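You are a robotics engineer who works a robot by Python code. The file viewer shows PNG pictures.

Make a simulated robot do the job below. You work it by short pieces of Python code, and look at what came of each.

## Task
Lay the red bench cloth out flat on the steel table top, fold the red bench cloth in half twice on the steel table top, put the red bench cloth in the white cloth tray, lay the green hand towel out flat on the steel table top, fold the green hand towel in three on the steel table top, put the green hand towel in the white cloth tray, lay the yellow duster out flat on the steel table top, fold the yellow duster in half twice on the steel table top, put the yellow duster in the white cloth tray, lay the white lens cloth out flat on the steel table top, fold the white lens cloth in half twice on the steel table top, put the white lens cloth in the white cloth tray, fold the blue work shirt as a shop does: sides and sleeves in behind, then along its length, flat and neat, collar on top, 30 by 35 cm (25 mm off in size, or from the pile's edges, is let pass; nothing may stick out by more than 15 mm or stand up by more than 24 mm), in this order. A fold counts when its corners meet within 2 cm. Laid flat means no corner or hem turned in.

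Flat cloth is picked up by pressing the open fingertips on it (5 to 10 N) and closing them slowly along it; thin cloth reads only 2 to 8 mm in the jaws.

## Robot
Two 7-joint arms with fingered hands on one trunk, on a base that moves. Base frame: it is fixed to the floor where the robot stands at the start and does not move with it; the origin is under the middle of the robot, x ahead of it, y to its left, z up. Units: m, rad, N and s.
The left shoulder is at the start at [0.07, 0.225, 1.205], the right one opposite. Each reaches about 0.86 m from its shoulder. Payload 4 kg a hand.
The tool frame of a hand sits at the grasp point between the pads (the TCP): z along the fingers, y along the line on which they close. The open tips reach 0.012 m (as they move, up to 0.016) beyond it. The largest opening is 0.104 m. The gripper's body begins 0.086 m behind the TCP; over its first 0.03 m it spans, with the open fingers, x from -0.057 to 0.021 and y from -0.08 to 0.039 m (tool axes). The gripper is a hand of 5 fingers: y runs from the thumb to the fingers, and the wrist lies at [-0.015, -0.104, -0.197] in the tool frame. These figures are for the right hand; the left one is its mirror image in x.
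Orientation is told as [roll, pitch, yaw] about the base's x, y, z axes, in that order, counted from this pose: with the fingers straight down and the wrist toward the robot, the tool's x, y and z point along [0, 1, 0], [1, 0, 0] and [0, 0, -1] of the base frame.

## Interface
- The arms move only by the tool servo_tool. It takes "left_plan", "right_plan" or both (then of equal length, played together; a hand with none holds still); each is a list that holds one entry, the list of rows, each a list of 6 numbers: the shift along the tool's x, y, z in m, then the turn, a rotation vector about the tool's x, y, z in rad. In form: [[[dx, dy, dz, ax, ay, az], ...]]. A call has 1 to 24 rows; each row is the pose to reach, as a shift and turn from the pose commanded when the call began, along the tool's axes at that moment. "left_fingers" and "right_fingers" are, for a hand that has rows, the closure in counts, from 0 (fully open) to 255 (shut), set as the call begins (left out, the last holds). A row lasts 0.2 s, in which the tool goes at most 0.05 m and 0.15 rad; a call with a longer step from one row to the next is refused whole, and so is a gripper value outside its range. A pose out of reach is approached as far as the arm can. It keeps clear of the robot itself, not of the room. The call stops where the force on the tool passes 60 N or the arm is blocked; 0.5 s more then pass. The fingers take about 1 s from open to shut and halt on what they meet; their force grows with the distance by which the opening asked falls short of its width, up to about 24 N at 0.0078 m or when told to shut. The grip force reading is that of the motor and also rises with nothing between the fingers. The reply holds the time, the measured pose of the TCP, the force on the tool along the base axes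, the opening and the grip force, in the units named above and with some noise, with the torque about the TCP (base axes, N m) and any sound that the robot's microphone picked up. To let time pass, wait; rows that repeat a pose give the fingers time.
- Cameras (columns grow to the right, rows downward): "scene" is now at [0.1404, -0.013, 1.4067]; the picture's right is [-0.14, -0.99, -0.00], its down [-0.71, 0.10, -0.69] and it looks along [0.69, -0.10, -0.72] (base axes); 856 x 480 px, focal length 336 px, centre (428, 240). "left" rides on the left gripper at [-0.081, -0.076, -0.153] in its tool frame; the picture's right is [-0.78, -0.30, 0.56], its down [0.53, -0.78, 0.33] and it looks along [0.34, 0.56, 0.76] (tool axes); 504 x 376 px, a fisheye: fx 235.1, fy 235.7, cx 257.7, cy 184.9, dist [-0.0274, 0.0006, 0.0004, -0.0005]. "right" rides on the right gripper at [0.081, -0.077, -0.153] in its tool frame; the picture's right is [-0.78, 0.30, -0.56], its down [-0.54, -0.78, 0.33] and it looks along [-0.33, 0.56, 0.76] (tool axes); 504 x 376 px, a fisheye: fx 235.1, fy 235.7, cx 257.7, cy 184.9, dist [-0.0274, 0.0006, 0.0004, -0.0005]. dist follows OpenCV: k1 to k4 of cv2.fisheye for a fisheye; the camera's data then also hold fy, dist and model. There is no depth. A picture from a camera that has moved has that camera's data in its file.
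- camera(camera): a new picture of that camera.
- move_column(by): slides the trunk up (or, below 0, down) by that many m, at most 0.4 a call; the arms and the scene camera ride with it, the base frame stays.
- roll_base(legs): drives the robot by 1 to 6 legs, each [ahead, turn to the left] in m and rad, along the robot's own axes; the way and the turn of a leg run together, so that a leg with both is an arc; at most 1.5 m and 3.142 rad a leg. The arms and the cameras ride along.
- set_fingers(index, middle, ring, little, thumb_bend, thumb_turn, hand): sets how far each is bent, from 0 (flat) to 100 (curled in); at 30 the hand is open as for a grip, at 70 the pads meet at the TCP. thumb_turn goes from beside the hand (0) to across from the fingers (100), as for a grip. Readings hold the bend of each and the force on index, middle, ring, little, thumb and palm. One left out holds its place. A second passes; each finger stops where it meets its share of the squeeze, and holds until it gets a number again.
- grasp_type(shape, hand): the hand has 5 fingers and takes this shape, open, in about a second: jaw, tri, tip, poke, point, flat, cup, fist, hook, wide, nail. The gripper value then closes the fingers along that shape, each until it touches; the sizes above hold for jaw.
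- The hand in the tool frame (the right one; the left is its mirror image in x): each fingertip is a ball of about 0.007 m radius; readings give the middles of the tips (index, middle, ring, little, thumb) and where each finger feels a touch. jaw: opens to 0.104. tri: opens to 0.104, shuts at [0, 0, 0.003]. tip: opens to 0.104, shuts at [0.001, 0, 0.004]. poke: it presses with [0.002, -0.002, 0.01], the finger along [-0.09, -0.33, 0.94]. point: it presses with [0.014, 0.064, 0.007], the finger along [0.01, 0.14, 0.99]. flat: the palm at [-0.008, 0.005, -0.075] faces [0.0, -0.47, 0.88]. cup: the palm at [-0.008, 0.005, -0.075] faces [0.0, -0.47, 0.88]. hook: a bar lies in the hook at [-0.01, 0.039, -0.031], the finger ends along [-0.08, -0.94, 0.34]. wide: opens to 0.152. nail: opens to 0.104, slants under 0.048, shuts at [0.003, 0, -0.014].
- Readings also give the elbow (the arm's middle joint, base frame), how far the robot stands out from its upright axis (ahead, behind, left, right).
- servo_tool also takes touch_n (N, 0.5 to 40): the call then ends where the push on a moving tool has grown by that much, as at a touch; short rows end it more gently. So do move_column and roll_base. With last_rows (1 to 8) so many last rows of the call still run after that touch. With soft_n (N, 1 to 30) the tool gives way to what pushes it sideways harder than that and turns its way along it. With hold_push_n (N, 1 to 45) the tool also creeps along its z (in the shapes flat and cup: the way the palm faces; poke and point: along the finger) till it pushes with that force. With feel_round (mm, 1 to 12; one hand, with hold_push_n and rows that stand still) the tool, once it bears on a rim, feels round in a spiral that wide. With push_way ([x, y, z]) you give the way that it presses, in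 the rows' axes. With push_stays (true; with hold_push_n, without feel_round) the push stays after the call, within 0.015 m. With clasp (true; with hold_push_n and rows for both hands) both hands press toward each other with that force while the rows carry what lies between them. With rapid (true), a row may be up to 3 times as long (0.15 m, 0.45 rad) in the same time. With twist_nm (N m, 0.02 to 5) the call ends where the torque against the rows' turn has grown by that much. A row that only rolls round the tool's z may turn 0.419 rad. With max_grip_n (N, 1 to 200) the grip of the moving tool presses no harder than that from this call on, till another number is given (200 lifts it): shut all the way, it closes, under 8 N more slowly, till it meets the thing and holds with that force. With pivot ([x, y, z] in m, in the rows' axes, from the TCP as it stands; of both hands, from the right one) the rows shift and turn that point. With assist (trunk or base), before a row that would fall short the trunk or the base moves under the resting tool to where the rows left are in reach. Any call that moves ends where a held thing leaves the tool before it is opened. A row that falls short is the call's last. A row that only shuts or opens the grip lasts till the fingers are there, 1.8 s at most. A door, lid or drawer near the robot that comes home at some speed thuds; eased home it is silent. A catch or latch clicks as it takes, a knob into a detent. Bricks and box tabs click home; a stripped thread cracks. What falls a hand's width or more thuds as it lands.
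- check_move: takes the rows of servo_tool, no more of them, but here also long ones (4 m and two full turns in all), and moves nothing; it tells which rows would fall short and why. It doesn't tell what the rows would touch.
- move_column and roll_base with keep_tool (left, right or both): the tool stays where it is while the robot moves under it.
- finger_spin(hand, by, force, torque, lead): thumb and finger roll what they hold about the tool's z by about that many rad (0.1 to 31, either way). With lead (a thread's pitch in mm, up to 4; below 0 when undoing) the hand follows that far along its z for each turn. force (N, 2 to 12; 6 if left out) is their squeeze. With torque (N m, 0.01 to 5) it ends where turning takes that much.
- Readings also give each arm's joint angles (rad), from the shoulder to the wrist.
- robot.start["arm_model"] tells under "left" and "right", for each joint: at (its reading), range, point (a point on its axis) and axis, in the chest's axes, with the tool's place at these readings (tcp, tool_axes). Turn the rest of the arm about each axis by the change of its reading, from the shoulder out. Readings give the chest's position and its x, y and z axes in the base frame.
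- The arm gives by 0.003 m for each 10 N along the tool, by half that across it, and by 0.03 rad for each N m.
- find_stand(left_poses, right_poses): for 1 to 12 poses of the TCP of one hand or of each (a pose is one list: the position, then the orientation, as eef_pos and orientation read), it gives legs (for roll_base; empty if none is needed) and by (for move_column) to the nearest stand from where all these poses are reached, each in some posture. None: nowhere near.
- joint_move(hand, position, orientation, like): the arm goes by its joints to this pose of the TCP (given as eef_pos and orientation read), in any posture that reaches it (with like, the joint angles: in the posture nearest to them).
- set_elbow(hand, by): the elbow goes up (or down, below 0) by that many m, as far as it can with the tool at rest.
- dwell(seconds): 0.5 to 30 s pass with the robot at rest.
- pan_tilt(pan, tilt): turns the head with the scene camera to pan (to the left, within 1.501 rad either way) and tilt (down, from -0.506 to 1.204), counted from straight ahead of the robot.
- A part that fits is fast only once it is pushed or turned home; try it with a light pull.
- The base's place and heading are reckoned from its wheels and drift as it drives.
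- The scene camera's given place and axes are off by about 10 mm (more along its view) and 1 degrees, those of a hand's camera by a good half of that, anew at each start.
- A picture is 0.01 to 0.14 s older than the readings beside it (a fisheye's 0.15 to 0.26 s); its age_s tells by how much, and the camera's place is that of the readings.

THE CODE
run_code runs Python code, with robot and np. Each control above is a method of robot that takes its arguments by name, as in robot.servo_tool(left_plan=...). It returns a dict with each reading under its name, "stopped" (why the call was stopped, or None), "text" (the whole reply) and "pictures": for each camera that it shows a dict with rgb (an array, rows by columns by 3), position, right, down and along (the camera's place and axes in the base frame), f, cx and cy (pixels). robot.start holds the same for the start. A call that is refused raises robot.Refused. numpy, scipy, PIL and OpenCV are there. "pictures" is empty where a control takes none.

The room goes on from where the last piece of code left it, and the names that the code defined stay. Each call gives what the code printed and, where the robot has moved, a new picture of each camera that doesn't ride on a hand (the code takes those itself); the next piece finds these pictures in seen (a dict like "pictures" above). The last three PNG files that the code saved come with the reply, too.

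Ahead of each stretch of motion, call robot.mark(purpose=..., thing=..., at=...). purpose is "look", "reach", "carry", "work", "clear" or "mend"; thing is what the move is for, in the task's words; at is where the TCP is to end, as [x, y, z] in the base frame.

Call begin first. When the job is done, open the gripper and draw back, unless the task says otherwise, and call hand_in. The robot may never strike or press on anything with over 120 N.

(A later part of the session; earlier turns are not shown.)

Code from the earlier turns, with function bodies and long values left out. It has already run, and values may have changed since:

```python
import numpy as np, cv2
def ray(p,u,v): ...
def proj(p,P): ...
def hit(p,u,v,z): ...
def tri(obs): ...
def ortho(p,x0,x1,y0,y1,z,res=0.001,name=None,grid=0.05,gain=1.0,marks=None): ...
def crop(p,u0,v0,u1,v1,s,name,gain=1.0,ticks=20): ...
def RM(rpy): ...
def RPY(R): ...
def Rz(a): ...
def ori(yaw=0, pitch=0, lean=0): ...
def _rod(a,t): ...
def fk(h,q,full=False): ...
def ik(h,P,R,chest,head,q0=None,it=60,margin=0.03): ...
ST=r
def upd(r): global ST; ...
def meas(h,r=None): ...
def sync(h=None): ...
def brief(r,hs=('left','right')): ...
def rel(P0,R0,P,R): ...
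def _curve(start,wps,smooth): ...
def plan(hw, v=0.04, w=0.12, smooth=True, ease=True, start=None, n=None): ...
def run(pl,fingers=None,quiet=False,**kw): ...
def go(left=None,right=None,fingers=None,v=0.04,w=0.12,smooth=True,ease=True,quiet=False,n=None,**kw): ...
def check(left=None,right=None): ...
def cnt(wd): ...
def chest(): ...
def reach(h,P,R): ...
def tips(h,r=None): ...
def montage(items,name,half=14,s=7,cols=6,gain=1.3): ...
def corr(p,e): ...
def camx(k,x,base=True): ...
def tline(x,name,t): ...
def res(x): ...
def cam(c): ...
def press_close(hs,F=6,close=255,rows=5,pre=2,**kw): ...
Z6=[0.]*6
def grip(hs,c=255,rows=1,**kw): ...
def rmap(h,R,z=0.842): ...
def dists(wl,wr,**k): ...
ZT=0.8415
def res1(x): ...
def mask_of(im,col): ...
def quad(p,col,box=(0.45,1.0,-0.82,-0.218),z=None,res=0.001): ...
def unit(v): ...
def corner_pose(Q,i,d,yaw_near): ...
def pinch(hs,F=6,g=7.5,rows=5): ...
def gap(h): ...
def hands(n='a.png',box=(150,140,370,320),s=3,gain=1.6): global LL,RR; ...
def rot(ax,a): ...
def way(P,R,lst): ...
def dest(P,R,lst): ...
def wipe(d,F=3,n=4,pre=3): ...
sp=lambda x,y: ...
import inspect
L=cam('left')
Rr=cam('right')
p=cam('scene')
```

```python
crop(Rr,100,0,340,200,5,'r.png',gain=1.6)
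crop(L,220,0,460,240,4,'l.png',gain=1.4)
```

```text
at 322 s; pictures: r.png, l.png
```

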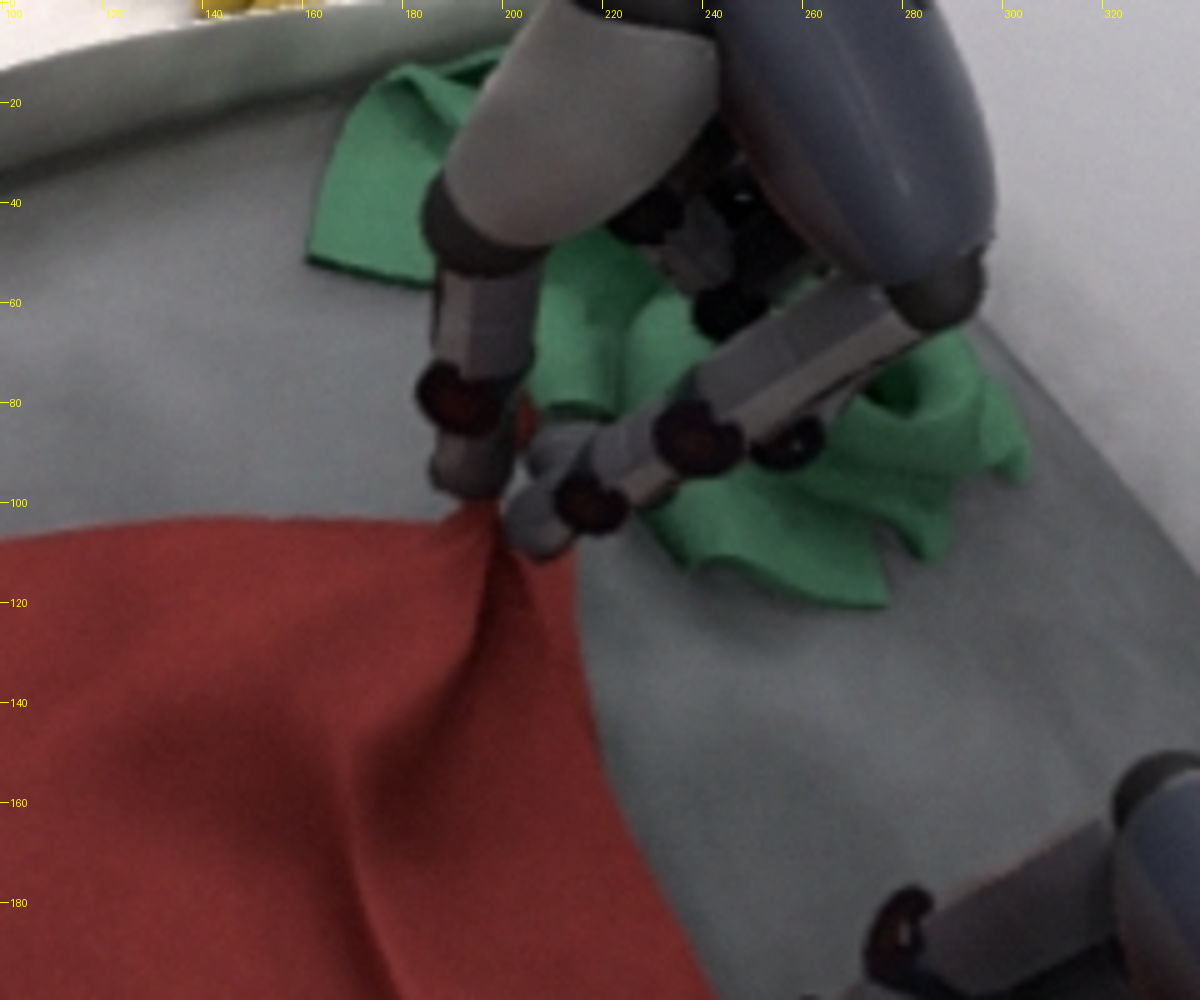

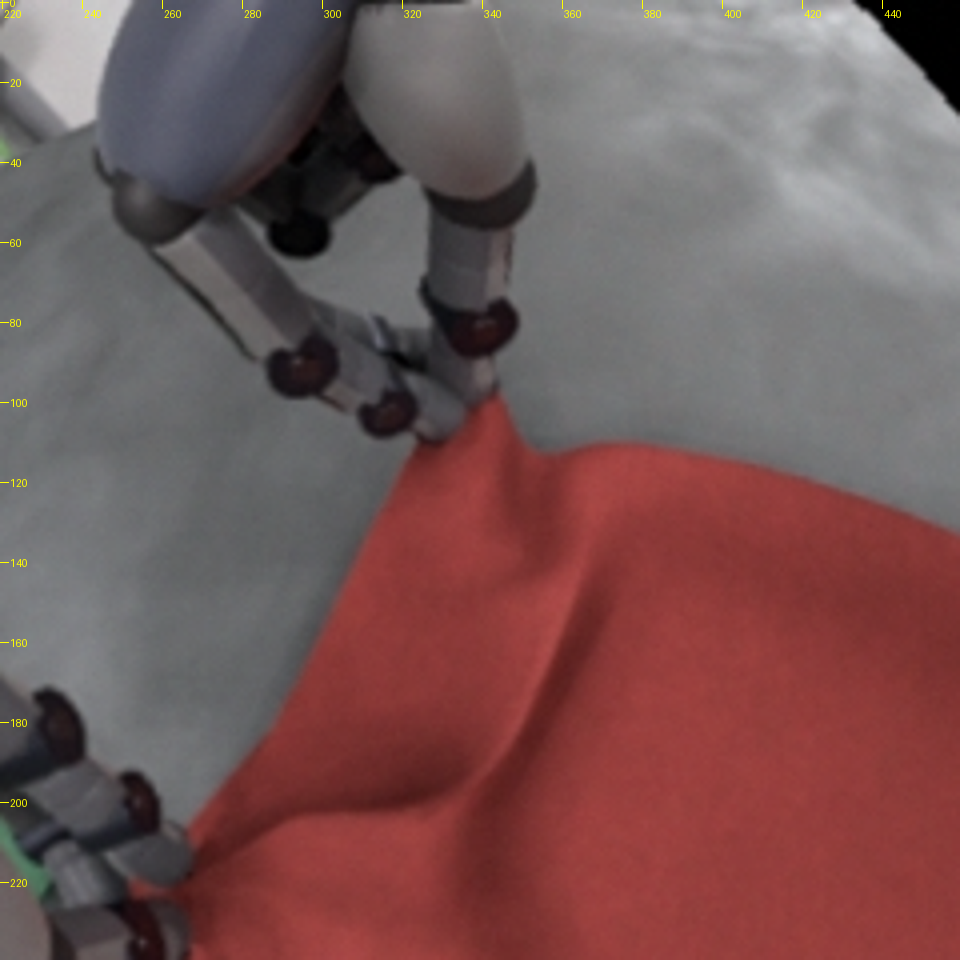

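```python
z=ZT+0.002
A=hit(p,360.5,326,z)[:2]; print('A',A)
for z in [ZT+0.002,ZT+0.012]:
    print('R left edge',[np.round(hit(Rr,u,v,z)[:2],3) for u,v in [(100,107.5),(140,103),(185,104),(213,103)]])
    print('R far edge',[np.round(hit(Rr,u,v,z)[:2],3) for u,v in [(215,110),(215.5,125),(221,155),(242,198),(249,213)]])
    print('L far edge',[np.round(hit(L,u,v,z)[:2],3) for u,v in [(267,207),(287,183),(300,155),(323,112),(343,98)]])
    print('S far edge',[np.round(hit(p,u,v,z)[:2],3) for u,v in [(384,231.5),(398,233),(415,231),(431,229.5),(447,230)]])
print(tri([(L,343,98),(p,447,230)]))
print(tri([(L,354,113),(p,443,241),(Rr,236,253)]))
```

```text
A [ 0.6557 -0.2836]
R left edge [array([ 0.755, -0.327]), array([ 0.794, -0.347]), array([ 0.838, -0.374]), array([ 0.872, -0.39 ])]
R far edge [array([ 0.866, -0.399]), array([ 0.851, -0.415]), array([ 0.829, -0.445]), array([ 0.812, -0.493]), array([ 0.806, -0.509])]
L far edge [array([ 0.845, -0.415]), array([ 0.827, -0.442]), array([ 0.817, -0.474]), array([ 0.796, -0.527]), array([ 0.772, -0.543])]
S far edge [array([ 0.851, -0.413]), array([ 0.832, -0.44 ]), array([ 0.819, -0.479]), array([ 0.806, -0.514]), array([ 0.787, -0.547])]
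R left edge [array([ 0.751, -0.334]), array([ 0.788, -0.352]), array([ 0.83 , -0.378]), array([ 0.862, -0.393])]
R far edge [array([ 0.857, -0.402]), array([ 0.842, -0.417]), array([ 0.821, -0.446]), array([ 0.805, -0.491]), array([ 0.799, -0.506])]
L far edge [array([ 0.838, -0.413]), array([ 0.821, -0.439]), array([ 0.811, -0.469]), array([ 0.791, -0.519]), array([ 0.769, -0.535])]
S far edge [array([ 0.843, -0.411]), array([ 0.824, -0.438]), array([ 0.812, -0.476]), array([ 0.799, -0.511]), array([ 0.781, -0.543])]
(array([ 0.7728, -0.5379,  0.8566]), [0.0057, 0.0057])
(array([ 0.7614, -0.5225,  0.8446]), [0.0029, 0.0013, 0.0015])
at 322 s; pictures: none, as the robot has not moved
```

```python
robot.mark(purpose='mend',thing='red bench cloth',at=[0.835,-0.398,0.895])
Pl,Rl=meas('left'); Pr,Rr_=meas('right')
r=go(left=[(np.array([0.832,-0.394,0.863]),Rl)],v=0.1,quiet=True)
r=grip(['left','right'],{'left':cnt(0.045),'right':cnt(0.048)},rows=3)
sync()
wl=[(np.array([0.832,-0.394,0.885]),Rl),(np.array([0.835,-0.398,0.897]),ori(-0.55,0,0))]
r=go(left=wl,v=0.12)
sync()
L=cam('left'); p=cam('scene'); Rr=cam('right')
ortho(L,0.72,0.92,-0.52,-0.30,ZT+0.003,res=0.00025,name='l.png',grid=0.02,gain=1.3)
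crop(L,180,120,380,320,5,'l2.png',gain=1.3)
crop(Rr,130,40,330,280,4,'r.png',gain=1.6)
```

```text
left p [0.8332, -0.3913, 0.8624] o [0.0, -0.001, -0.946] F [-0.5, 0.2, -0.5] w 0.0441 gf 0.2 ff [0.1, 0.0, 0.0, 0.0, 0.1, 0.0] el [0.7195, -0.0256, 1.19]
right p [0.7707, -0.5173, 0.8859] o [-0.002, 0.004, 0.301] F [-0.1, 0.3, -0.6] w 0.0478 gf 0.1 ff [0.1, 0.0, 0.1, 0.0, 0.0, 0.0] el [0.4021, -0.7064, 1.122]
t 324.8 stopped None 
left p [0.8338, -0.3989, 0.897] o [0.0, -0.001, -0.551] F [-1.1, 0.0, -0.3] w 0.0441 gf 0.0 ff [0.0, 0.0, 0.1, 0.0, 0.0, 0.1] el [0.7215, -0.0396, 1.1919]
t 326.4 stopped None
at 326 s; pictures: scene, l.png, l2.png, r.png
```

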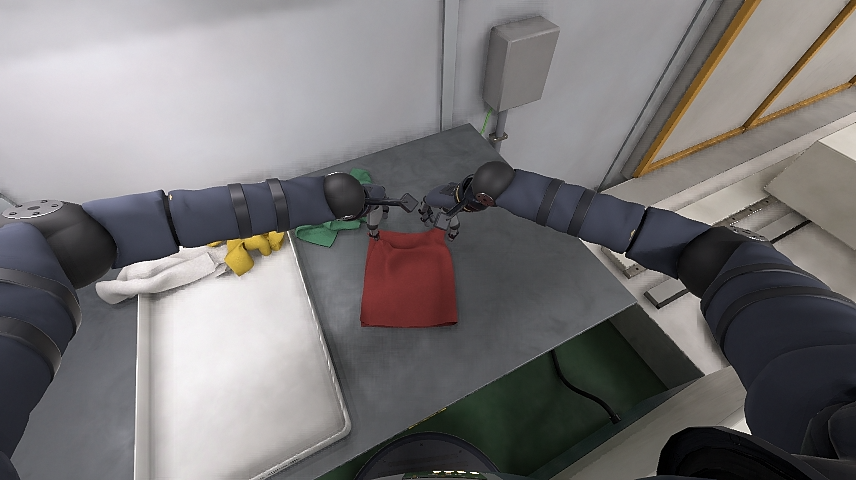

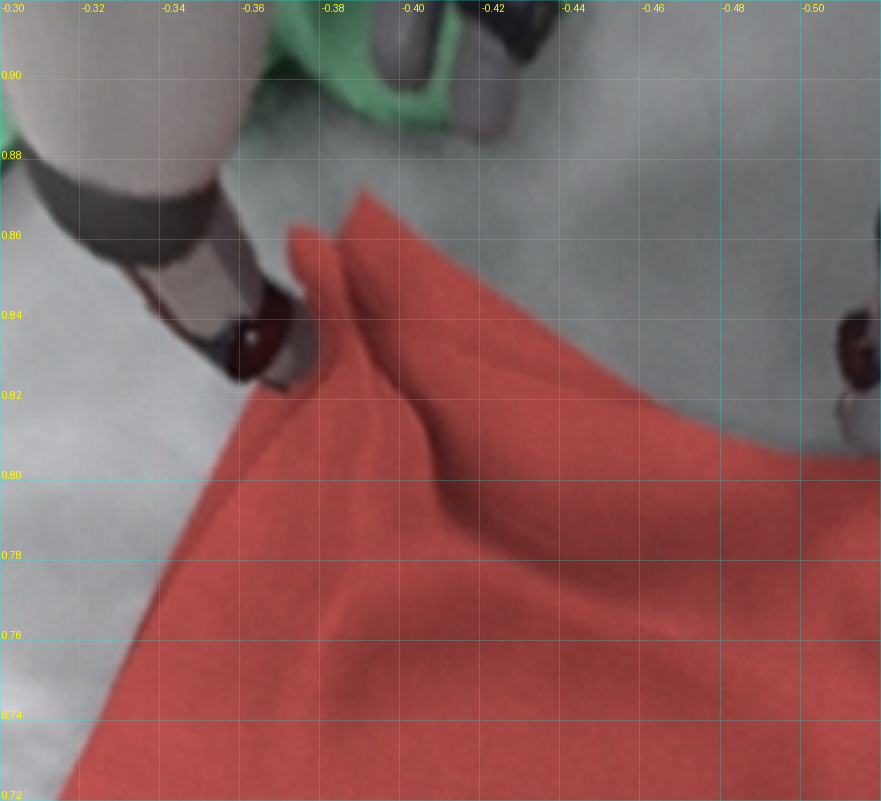

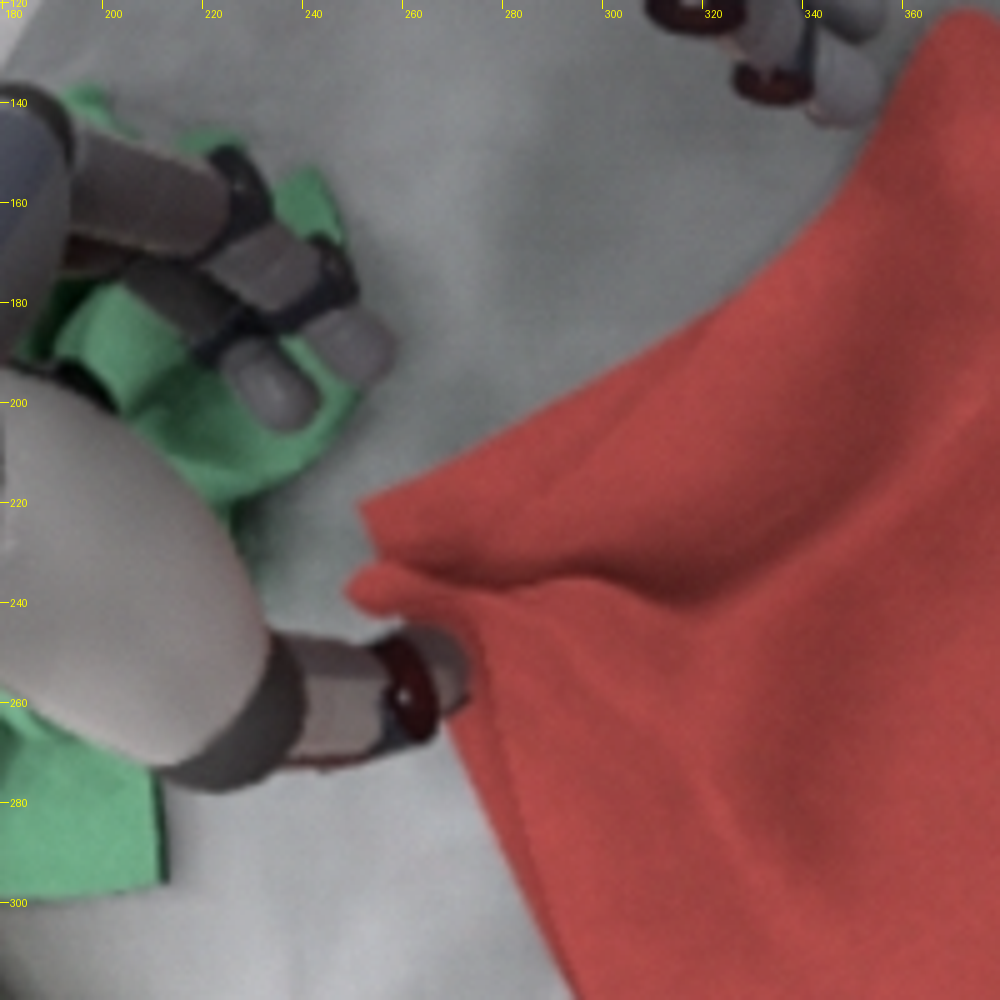

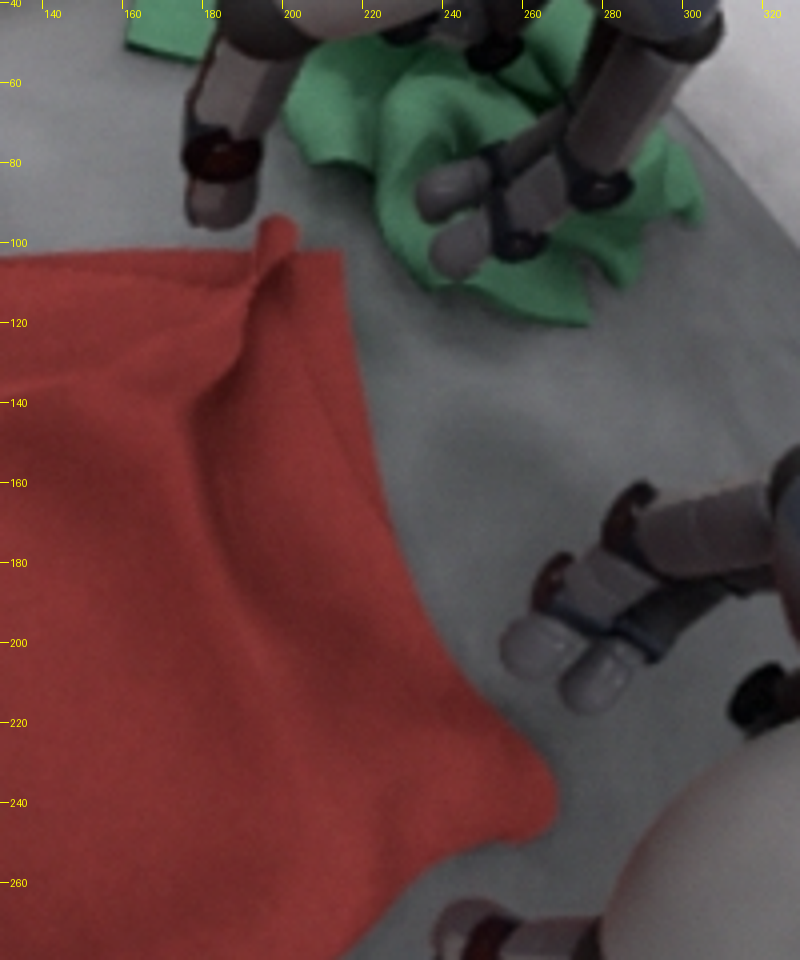

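```python
print(tri([(L,249,237),(Rr,199,94)]), proj(L,np.array([0.656,-0.284,ZT])), proj(Rr,np.array([0.656,-0.284,ZT])))
crop(Rr,0,60,200,260,5,'r.png',gain=1.8)
crop(p,350,220,470,335,8,'c.png',gain=1.6)
print(ST['left_joints'] if 'left_joints' in ST else [k for k in ST])
```

```text
(array([ 0.8568, -0.3751,  0.8521]), [0.001, 0.001]) [346.0477 414.1898] [  7.4117 131.7881]
['stopped', 'text', 't', 'left_eef_pos', 'left_orientation', 'left_force', 'left_ft_torque', 'left_gripper_width', 'left_gripper_force', 'left_shape', 'left_bend', 'left_finger forces', 'left_fingertips', 'left_joint angles', 'left_elbow', 'right_eef_pos', 'right_orientation', 'right_force', 'right_ft_torque', 'right_gripper_width', 'right_gripper_force', 'right_shape', 'right_bend', 'right_finger forces', 'right_fingertips', 'right_joint angles', 'right_elbow', "left joints allow a turn about the tool's z of", 'trunk travel left (down, up)', 'robot x, y, heading', 'stands out', 'chest position', 'chest axes', 'head pan, tilt', 'stops so far', 'pictures', 'bad']
at 326 s; pictures: r.png, c.png
```

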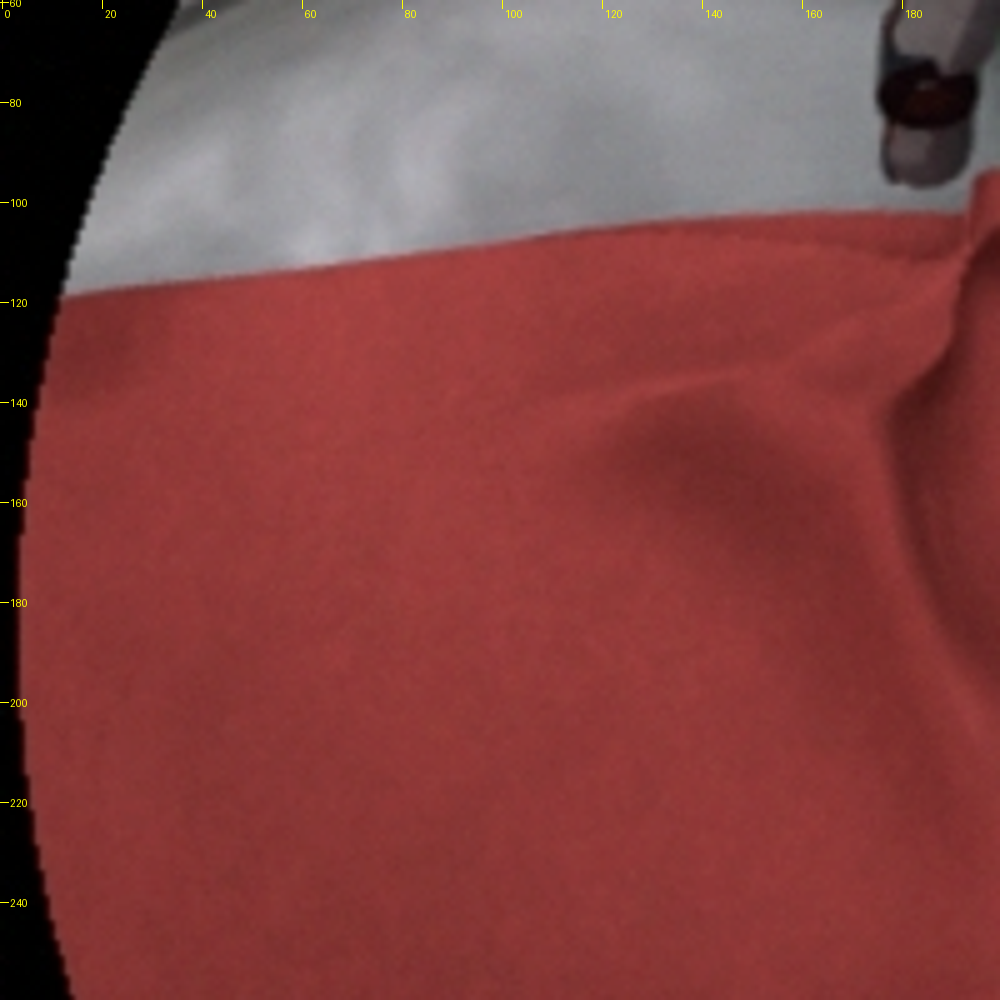

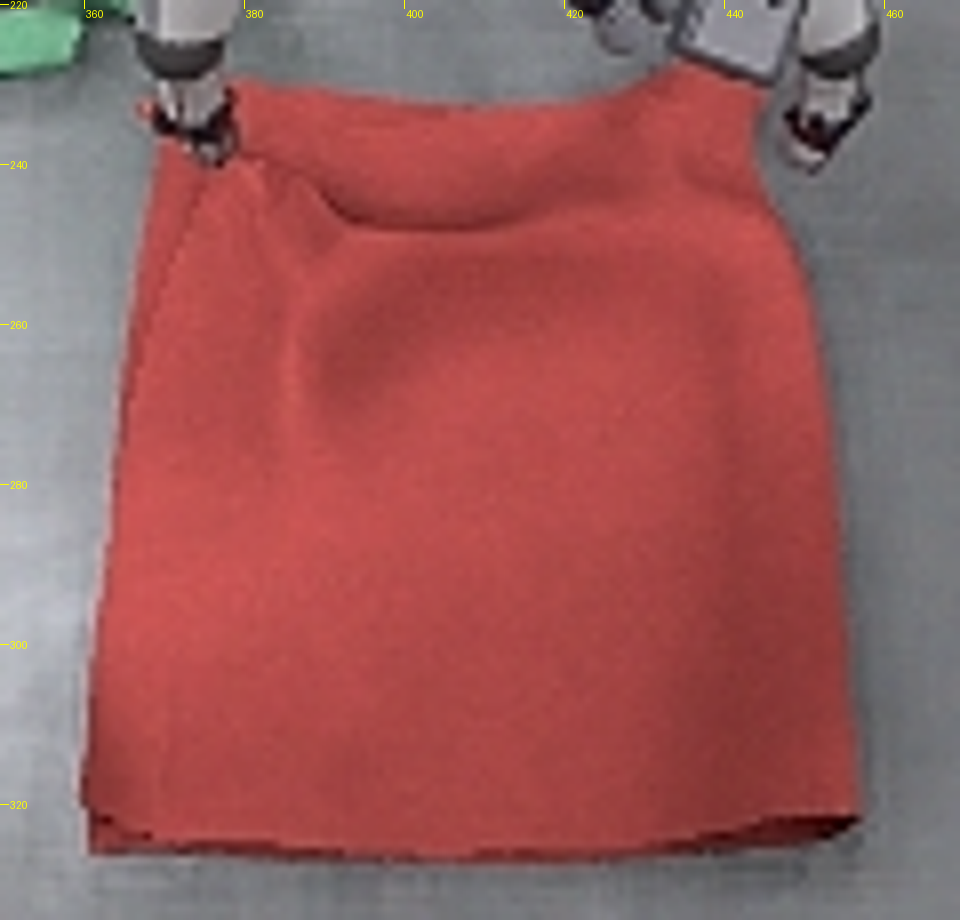

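```python
def press(hs,F=4,n=2):
    for k in range(n):
        if min(ST[h+'_force'][2] for h in hs)>F*0.65: break
        r=upd(robot.servo_tool(**{h+'_plan':[[Z6]*3] for h in hs},hold_push_n=F)); print('press',[(r[h+'_eef_pos'][2],r[h+'_force'][2],r[h+'_finger forces']) for h in hs])
    sync()
def slide(d,fing=None,F=4,n=4,post=1,pre=0,**kw):
    a={}
    for h,v in d.items():
        P,R=meas(h); rows=[Z6]*pre+[rel(P,R,P+np.array(v)*(k+1)/n,R) for k in range(n)]; rows+= [rows[-1]]*post
        a[h+'_plan']=[rows]
        if fing and h in fing: a[h+'_fingers']=fing[h]
    r=upd(robot.servo_tool(**a,hold_push_n=F,**kw)); brief(r,list(d)); sync(); return r
robot.mark(purpose='mend',thing='red bench cloth',at=[0.776,-0.403,0.858])
Rl=ori(-0.55,0,0)
wl=[(np.array([0.80,-0.40,0.897]),Rl),(np.array([0.776,-0.403,0.882]),Rl),(np.array([0.776,-0.403,0.860]),Rl)]
wr=[(np.array([0.765,-0.565,0.895]),ori(0.3,0,0)),(np.array([0.76,-0.585,0.895]),ori(0.3,0,0)),(np.array([0.758,-0.59,0.895]),ori(0.3,0,0))]
r=go(left=wl,right=wr,fingers={'left':cnt(0.075)},v=0.1)
sync(); press(['left'],4)
print(tips('left'))
L=cam('left'); ortho(L,0.70,0.92,-0.54,-0.30,ZT+0.003,res=0.0003,name='l.png',grid=0.02,gain=1.3)
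```

```text
left p [0.776, -0.4036, 0.8593] o [0.0, -0.001, -0.551] F [0.7, -0.1, 1.4] w 0.0748 gf 0.1 ff [0.1, 0.1, 0.1, 0.0, 0.0, 0.0] el [0.7109, -0.041, 1.1616]
right p [0.7594, -0.5901, 0.8965] o [0.003, -0.001, 0.302] F [-0.5, -0.4, -0.6] w 0.0477 gf 0.0 ff [0.0, 0.0, 0.0, 0.0, 0.0, 0.0] el [0.371, -0.7346, 1.1401]
t 327.6 stopped None 
press [(0.8542, 1.2, [0.1, 0.0, 0.0, 0.1, 0.1, 0.0])]
press [(0.8538, 3.3, [0.0, 0.0, 0.0, 0.1, 0.1, 0.0])]
[[ 0.8072 -0.4341  0.8497]
 [ 0.8185 -0.4197  0.8496]
 [ 0.7824 -0.3779  0.909 ]
 [ 0.7857 -0.3677  0.9159]
 [ 0.7366 -0.3802  0.8498]]
at 329 s; pictures: scene, l.png
```

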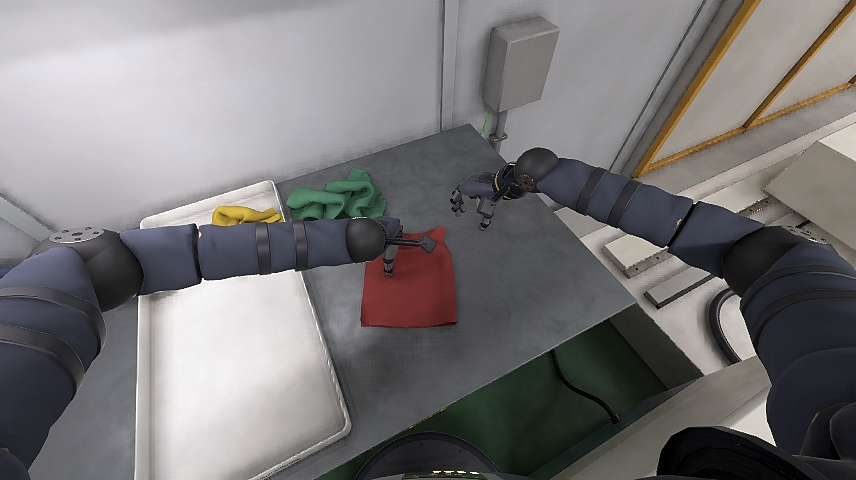

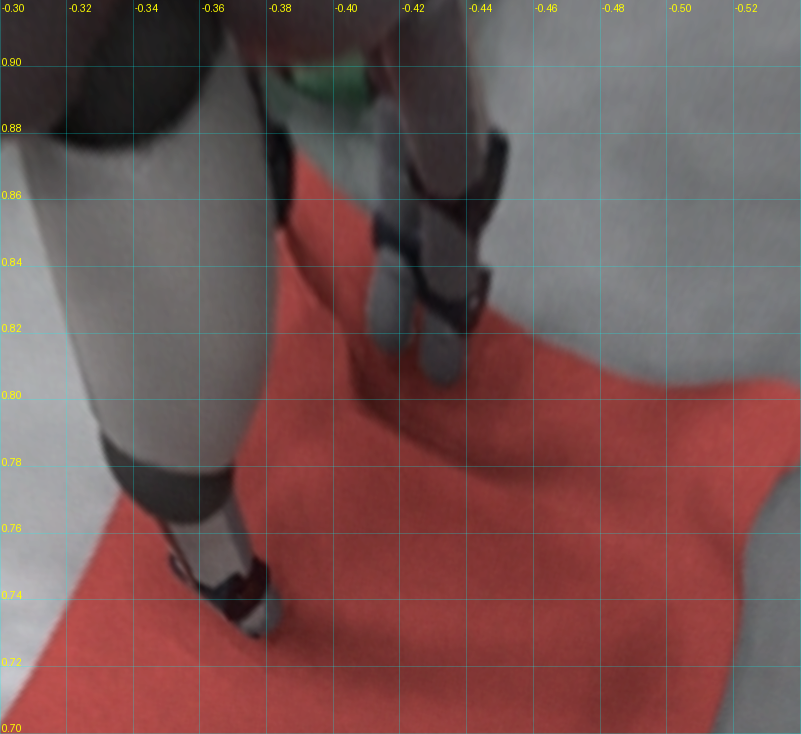

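```python
y=np.array([np.cos(-0.55),np.sin(-0.55),0])
r=slide({'left':y*0.0125},{'left':cnt(0.100)},F=4,n=2,post=1)
print(tips('left'))
L=cam('left'); ortho(L,0.70,0.92,-0.56,-0.30,ZT+0.003,res=0.0003,name='l.png',grid=0.02,gain=1.3)
Rr=cam('right'); crop(Rr,100,20,300,220,5,'r.png',gain=1.6)
```

```text
left p [0.788, -0.4095, 0.8518] o [0.0, -0.006, -0.552] F [0.5, -1.0, 1.2] w 0.0969 gf 0.0 ff [0.0, 0.1, 0.0, 0.0, 0.0, 0.0] el [0.7087, -0.0514, 1.1569]
t 330.6 stopped None 
[[ 0.8323 -0.4474  0.8483]
 [ 0.8465 -0.4349  0.8489]
 [ 0.7955 -0.3838  0.907 ]
 [ 0.7988 -0.3737  0.9138]
 [ 0.7396 -0.3798  0.849 ]]
at 331 s; pictures: scene, l.png, r.png
```

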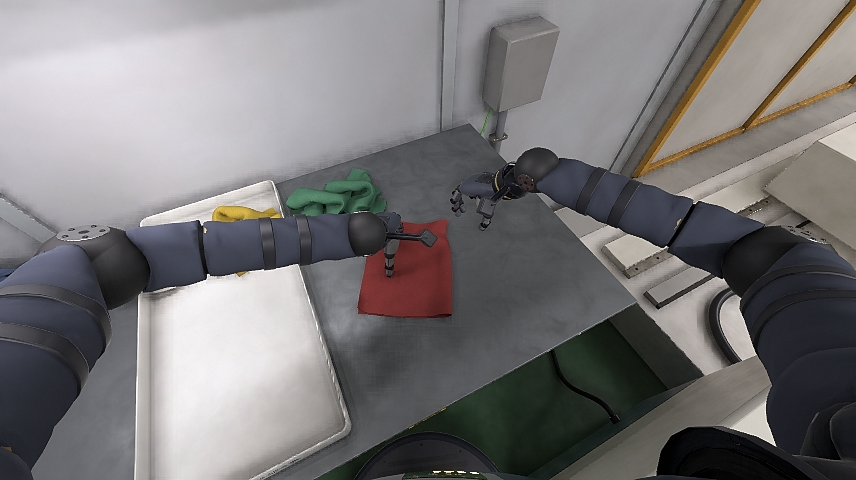

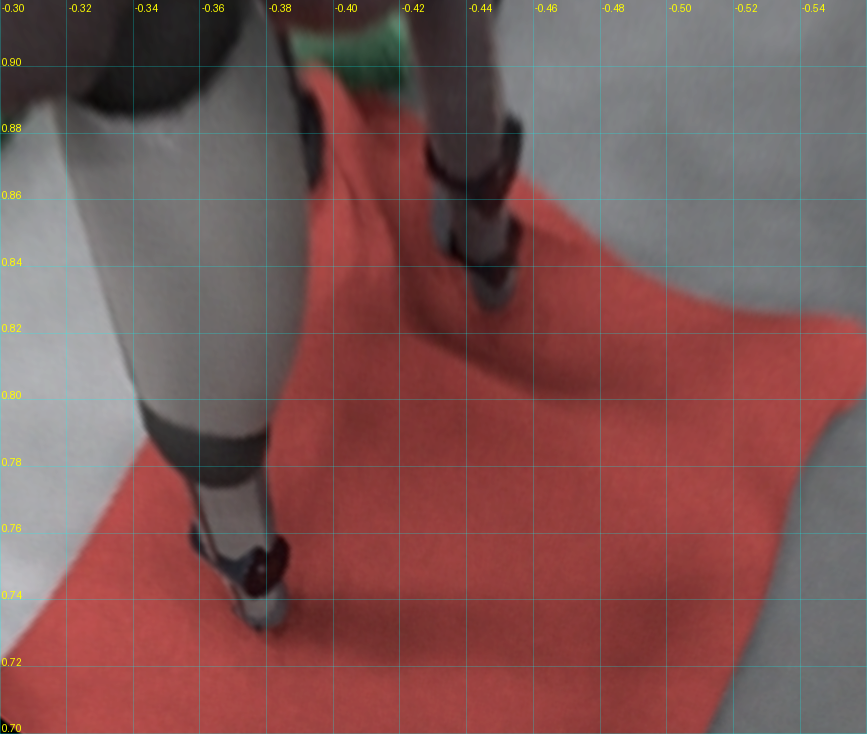

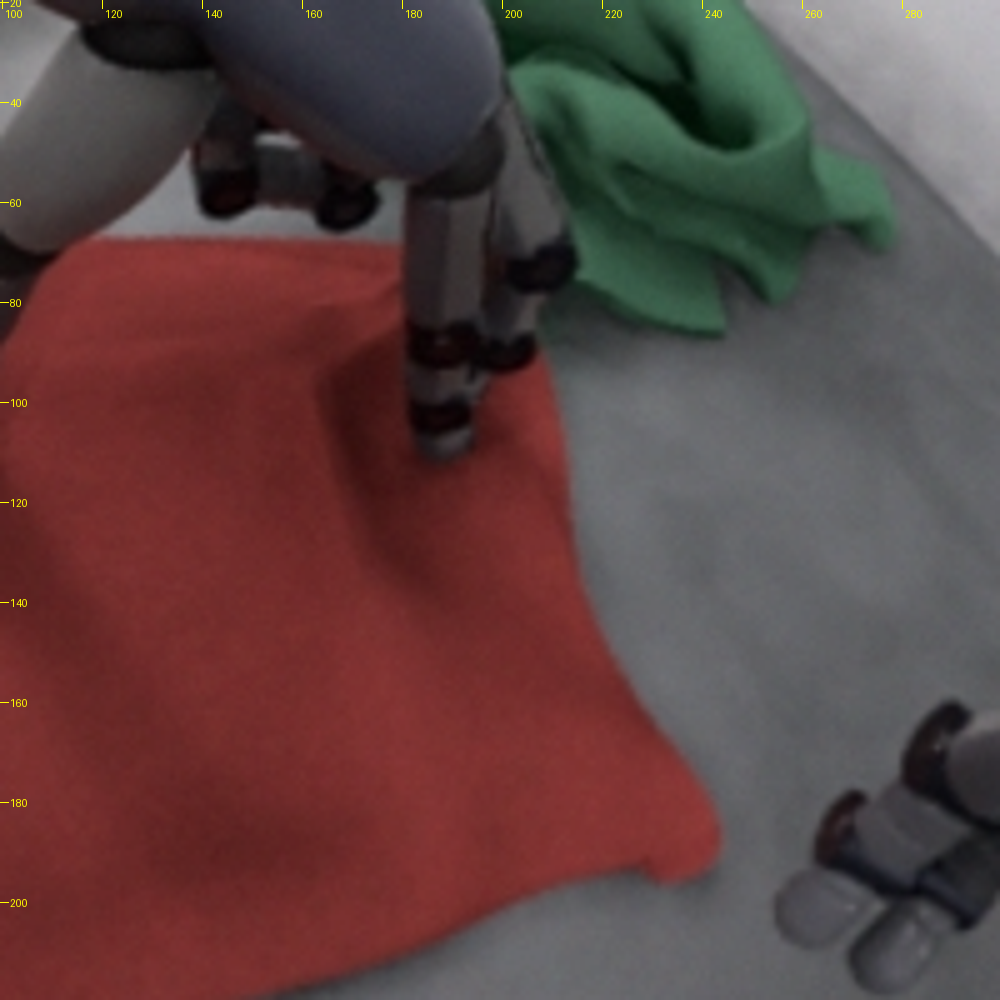

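```python
robot.mark(purpose='reach',thing='red bench cloth',at=[0.856,-0.406,0.885])
Pl,Rl=meas('left')
wl=[(Pl+np.array([0,0,0.025]),Rl),(np.array([0.82,-0.405,0.895]),ori(-0.7,0,0)),(np.array([0.856,-0.406,0.893]),ori(-0.8,0,0))]
wr=[(np.array([0.765,-0.585,0.895]),ori(0.3,0,0)),(np.array([0.78,-0.56,0.895]),ori(0.35,0,0)),(np.array([0.80,-0.53,0.893]),ori(0.38,0,0))]
r=go(left=wl[:1],v=0.1,quiet=True)
r=go(left=wl[1:],right=wr[1:],fingers={'left':cnt(0.042),'right':cnt(0.045)},v=0.12)
sync()
L=cam('left'); Rr=cam('right'); p=cam('scene')
ortho(L,0.76,0.93,-0.50,-0.33,ZT+0.003,res=0.0002,name='l.png',grid=0.02,gain=1.3)
ortho(Rr,0.72,0.90,-0.60,-0.42,ZT+0.006,res=0.0002,name='r.png',grid=0.02,gain=1.6)
ortho(p,0.55,0.95,-0.65,-0.22,ZT+0.003,res=0.0005,name='o.png',gain=1.3)
```

```text
left p [0.8544, -0.4066, 0.8927] o [0.004, 0.012, -0.8] F [-0.3, -0.5, -0.4] w 0.042 gf 0.0 ff [0.0, 0.1, 0.0, 0.0, 0.1, 0.0] el [0.7233, -0.0427, 1.1982]
right p [0.7986, -0.5324, 0.8913] o [-0.002, -0.001, 0.383] F [-0.3, -0.2, 0.2] w 0.0449 gf 0.0 ff [0.1, 0.1, 0.1, 0.0, 0.1, 0.0] el [0.4212, -0.6988, 1.1312]
t 332.9 stopped None
at 333 s; pictures: scene, l.png, r.png, o.png
```

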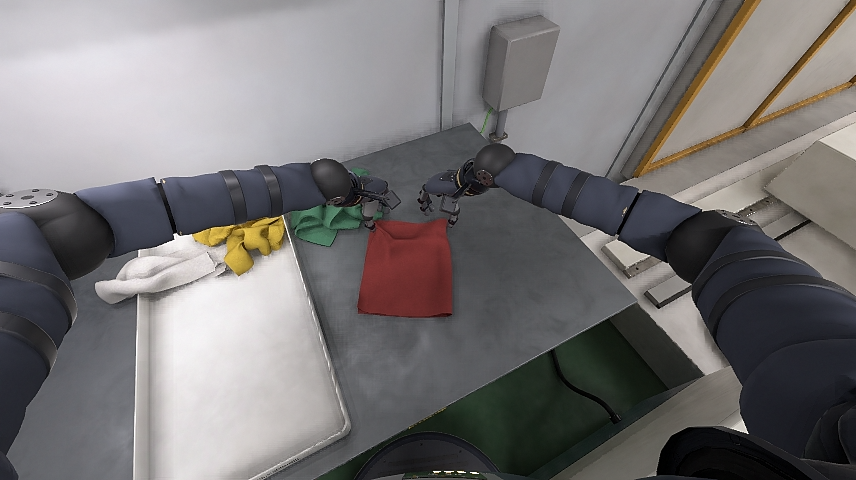

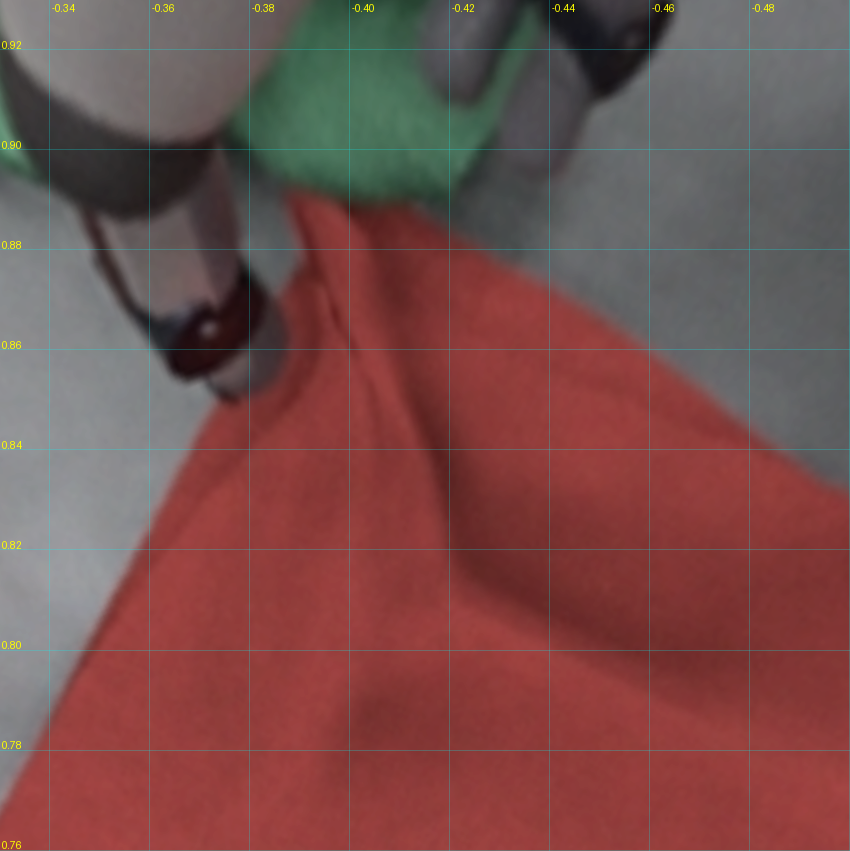

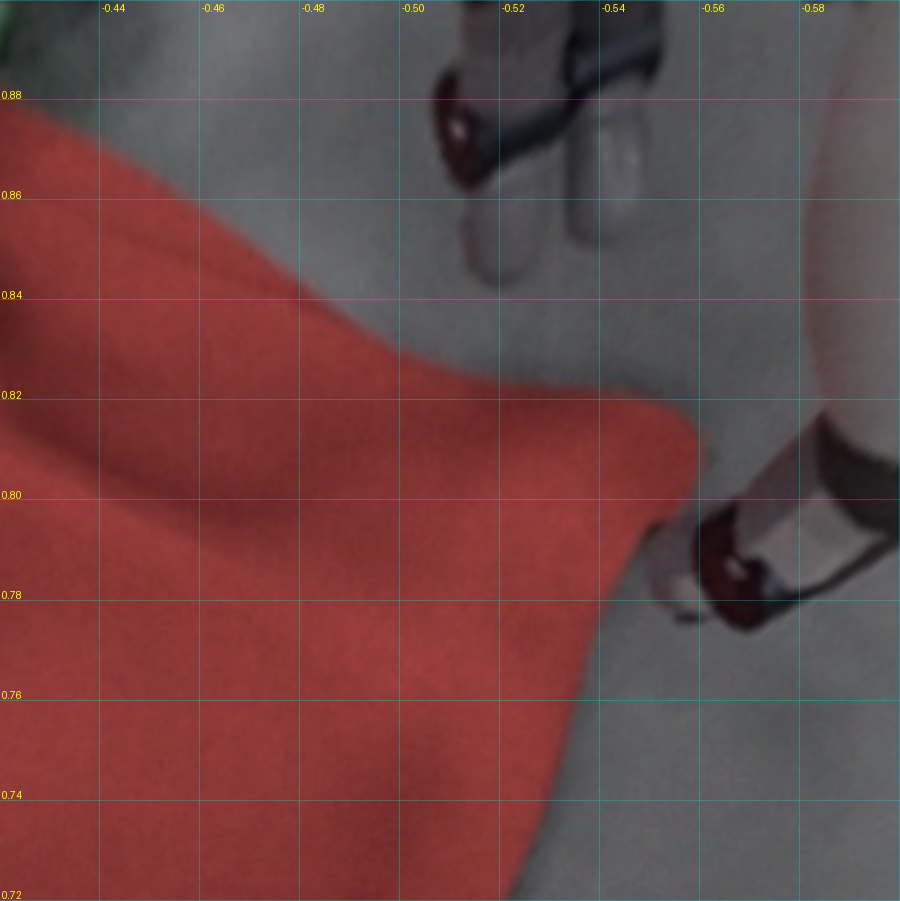

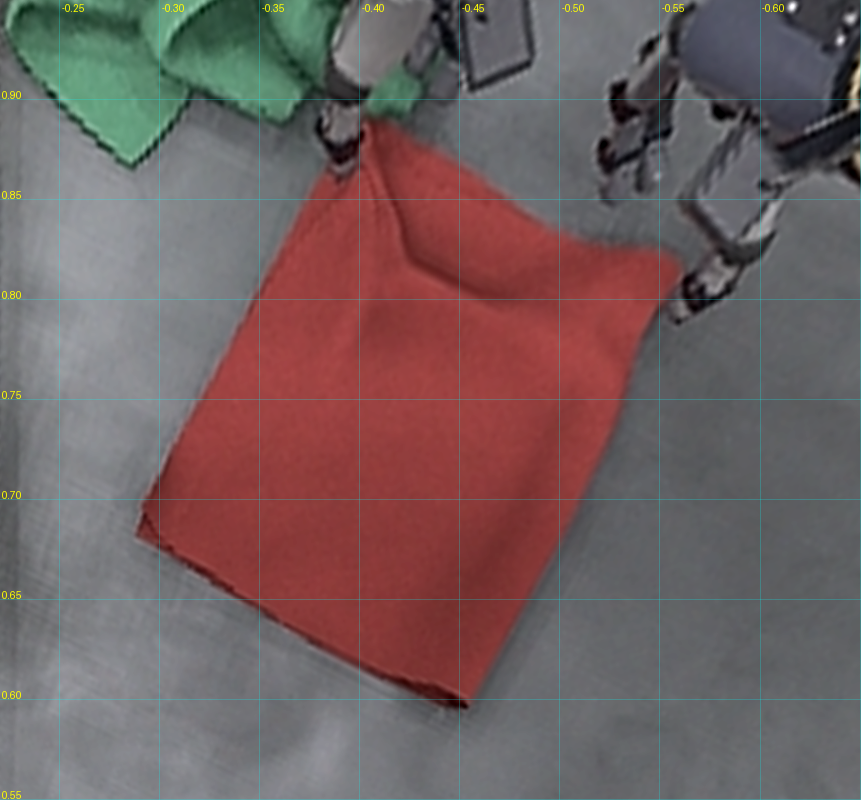

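```python
robot.mark(purpose='reach',thing='red bench cloth',at=[0.851,-0.411,0.854])
Rl=ori(-0.98,0,0); Rq=ori(0.38,0,0)
r=go(left=[(np.array([0.851,-0.411,0.875]),Rl),(np.array([0.851,-0.411,0.8545]),Rl)],right=[(np.array([0.793,-0.523,0.875]),Rq),(np.array([0.793,-0.523,0.8545]),Rq)],fingers={'left':cnt(0.042),'right':cnt(0.041)},v=0.08)
sync(); press(['left','right'],7)
print(tips('left')[[0,1,4]],tips('right')[[0,1,4]])
hands('h.png')
```

```text
left p [0.8504, -0.4113, 0.8546] o [-0.003, -0.005, -0.983] F [0.1, 0.0, 0.1] w 0.0419 gf 0.0 ff [0.1, 0.1, 0.1, 0.1, 0.1, 0.0] el [0.7192, -0.0486, 1.1884]
right p [0.7932, -0.5228, 0.8568] o [0.0, 0.001, 0.374] F [0.6, 0.5, 0.1] w 0.0407 gf 0.0 ff [0.0, 0.1, 0.0, 0.0, 0.0, 0.0] el [0.4207, -0.6914, 1.1181]
t 333.9 stopped None 
press [(0.8533, 6.8, [0.0, 0.1, 0.0, 0.0, 0.0, 0.0]), (0.8522, 5.6, [0.1, 0.1, 0.0, 0.0, 0.0, 0.0])]
[[ 0.8583 -0.439   0.8496]
 [ 0.8731 -0.4298  0.8494]
 [ 0.834  -0.3877  0.8496]] [[ 0.8157 -0.5043  0.8483]
 [ 0.8236 -0.5199  0.8485]
 [ 0.7667 -0.5321  0.8493]]
at 335 s; pictures: scene, h.png
```

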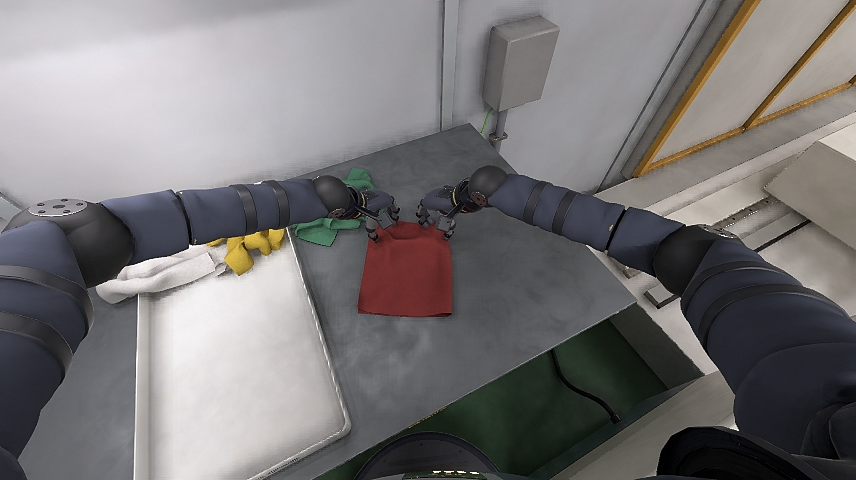

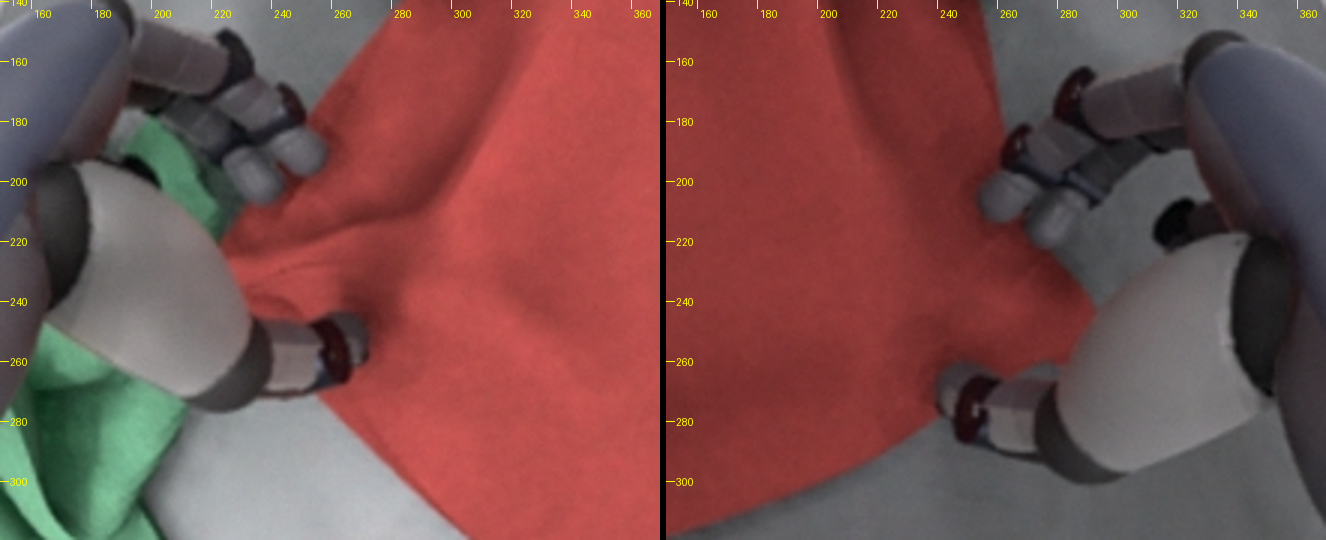

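```python
e2=np.array([0.875,-0.484,0]); u=np.array([0.484,0.875,0])
r=slide({'left':-e2*0.012,'right':-e2*0.012},{'left':255,'right':255},F=7,n=6,post=3,max_grip_n=7.5)
print(gap('left'),gap('right'))
hands('h0.png')
Pl,Rl=meas('left'); Pr,Rq=meas('right')
robot.mark(purpose='work',thing='red bench cloth',at=list(Pl-e2*0.02+[0,0,0.045]))
r=go(left=[(Pl-e2*0.02+np.array([0,0,0.045]),Rl)],right=[(Pr-e2*0.02+np.array([0,0,0.045]),Rq)],v=0.06)
sync(); print(gap('left'),gap('right'))
hands('h.png')
p=cam('scene'); crop(p,340,190,480,330,7,'c.png',gain=1.5)
```

```text
left p [0.8395, -0.4063, 0.8521] o [-0.003, -0.007, -0.982] F [-1.7, -0.7, 6.8] w 0.0 gf 8.2 ff [0.1, 0.0, 0.1, 0.1, 0.0, 0.1] el [0.7164, -0.0406, 1.1857]
right p [0.7825, -0.5151, 0.8544] o [-0.003, -0.006, 0.374] F [0.9, 1.9, 7.8] w 0.0 gf 7.2 ff [0.1, 0.0, 0.0, 0.1, 0.0, 0.1] el [0.4152, -0.6914, 1.1114]
t 337.4 stopped None 
[0.0175, 0.0174] [0.0186, 0.0124]
left p [0.8209, -0.3944, 0.8939] o [-0.004, -0.006, -0.981] F [-0.2, -1.4, -0.7] w 0.0 gf 8.0 ff [0.0, 0.1, 0.1, 0.1, 0.1, 0.0] el [0.7246, -0.0114, 1.2023]
right p [0.7649, -0.5065, 0.894] o [0.004, 0.0, 0.374] F [0.0, 0.9, 0.2] w 0.0 gf 7.6 ff [0.0, 0.0, 0.1, 0.1, 0.0, 0.0] el [0.4016, -0.7065, 1.1237]
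t 339.1 stopped None 
[0.0175, 0.0174] [0.0157, 0.0089]
at 339 s; pictures: scene, h0.png, h.png, c.png
```

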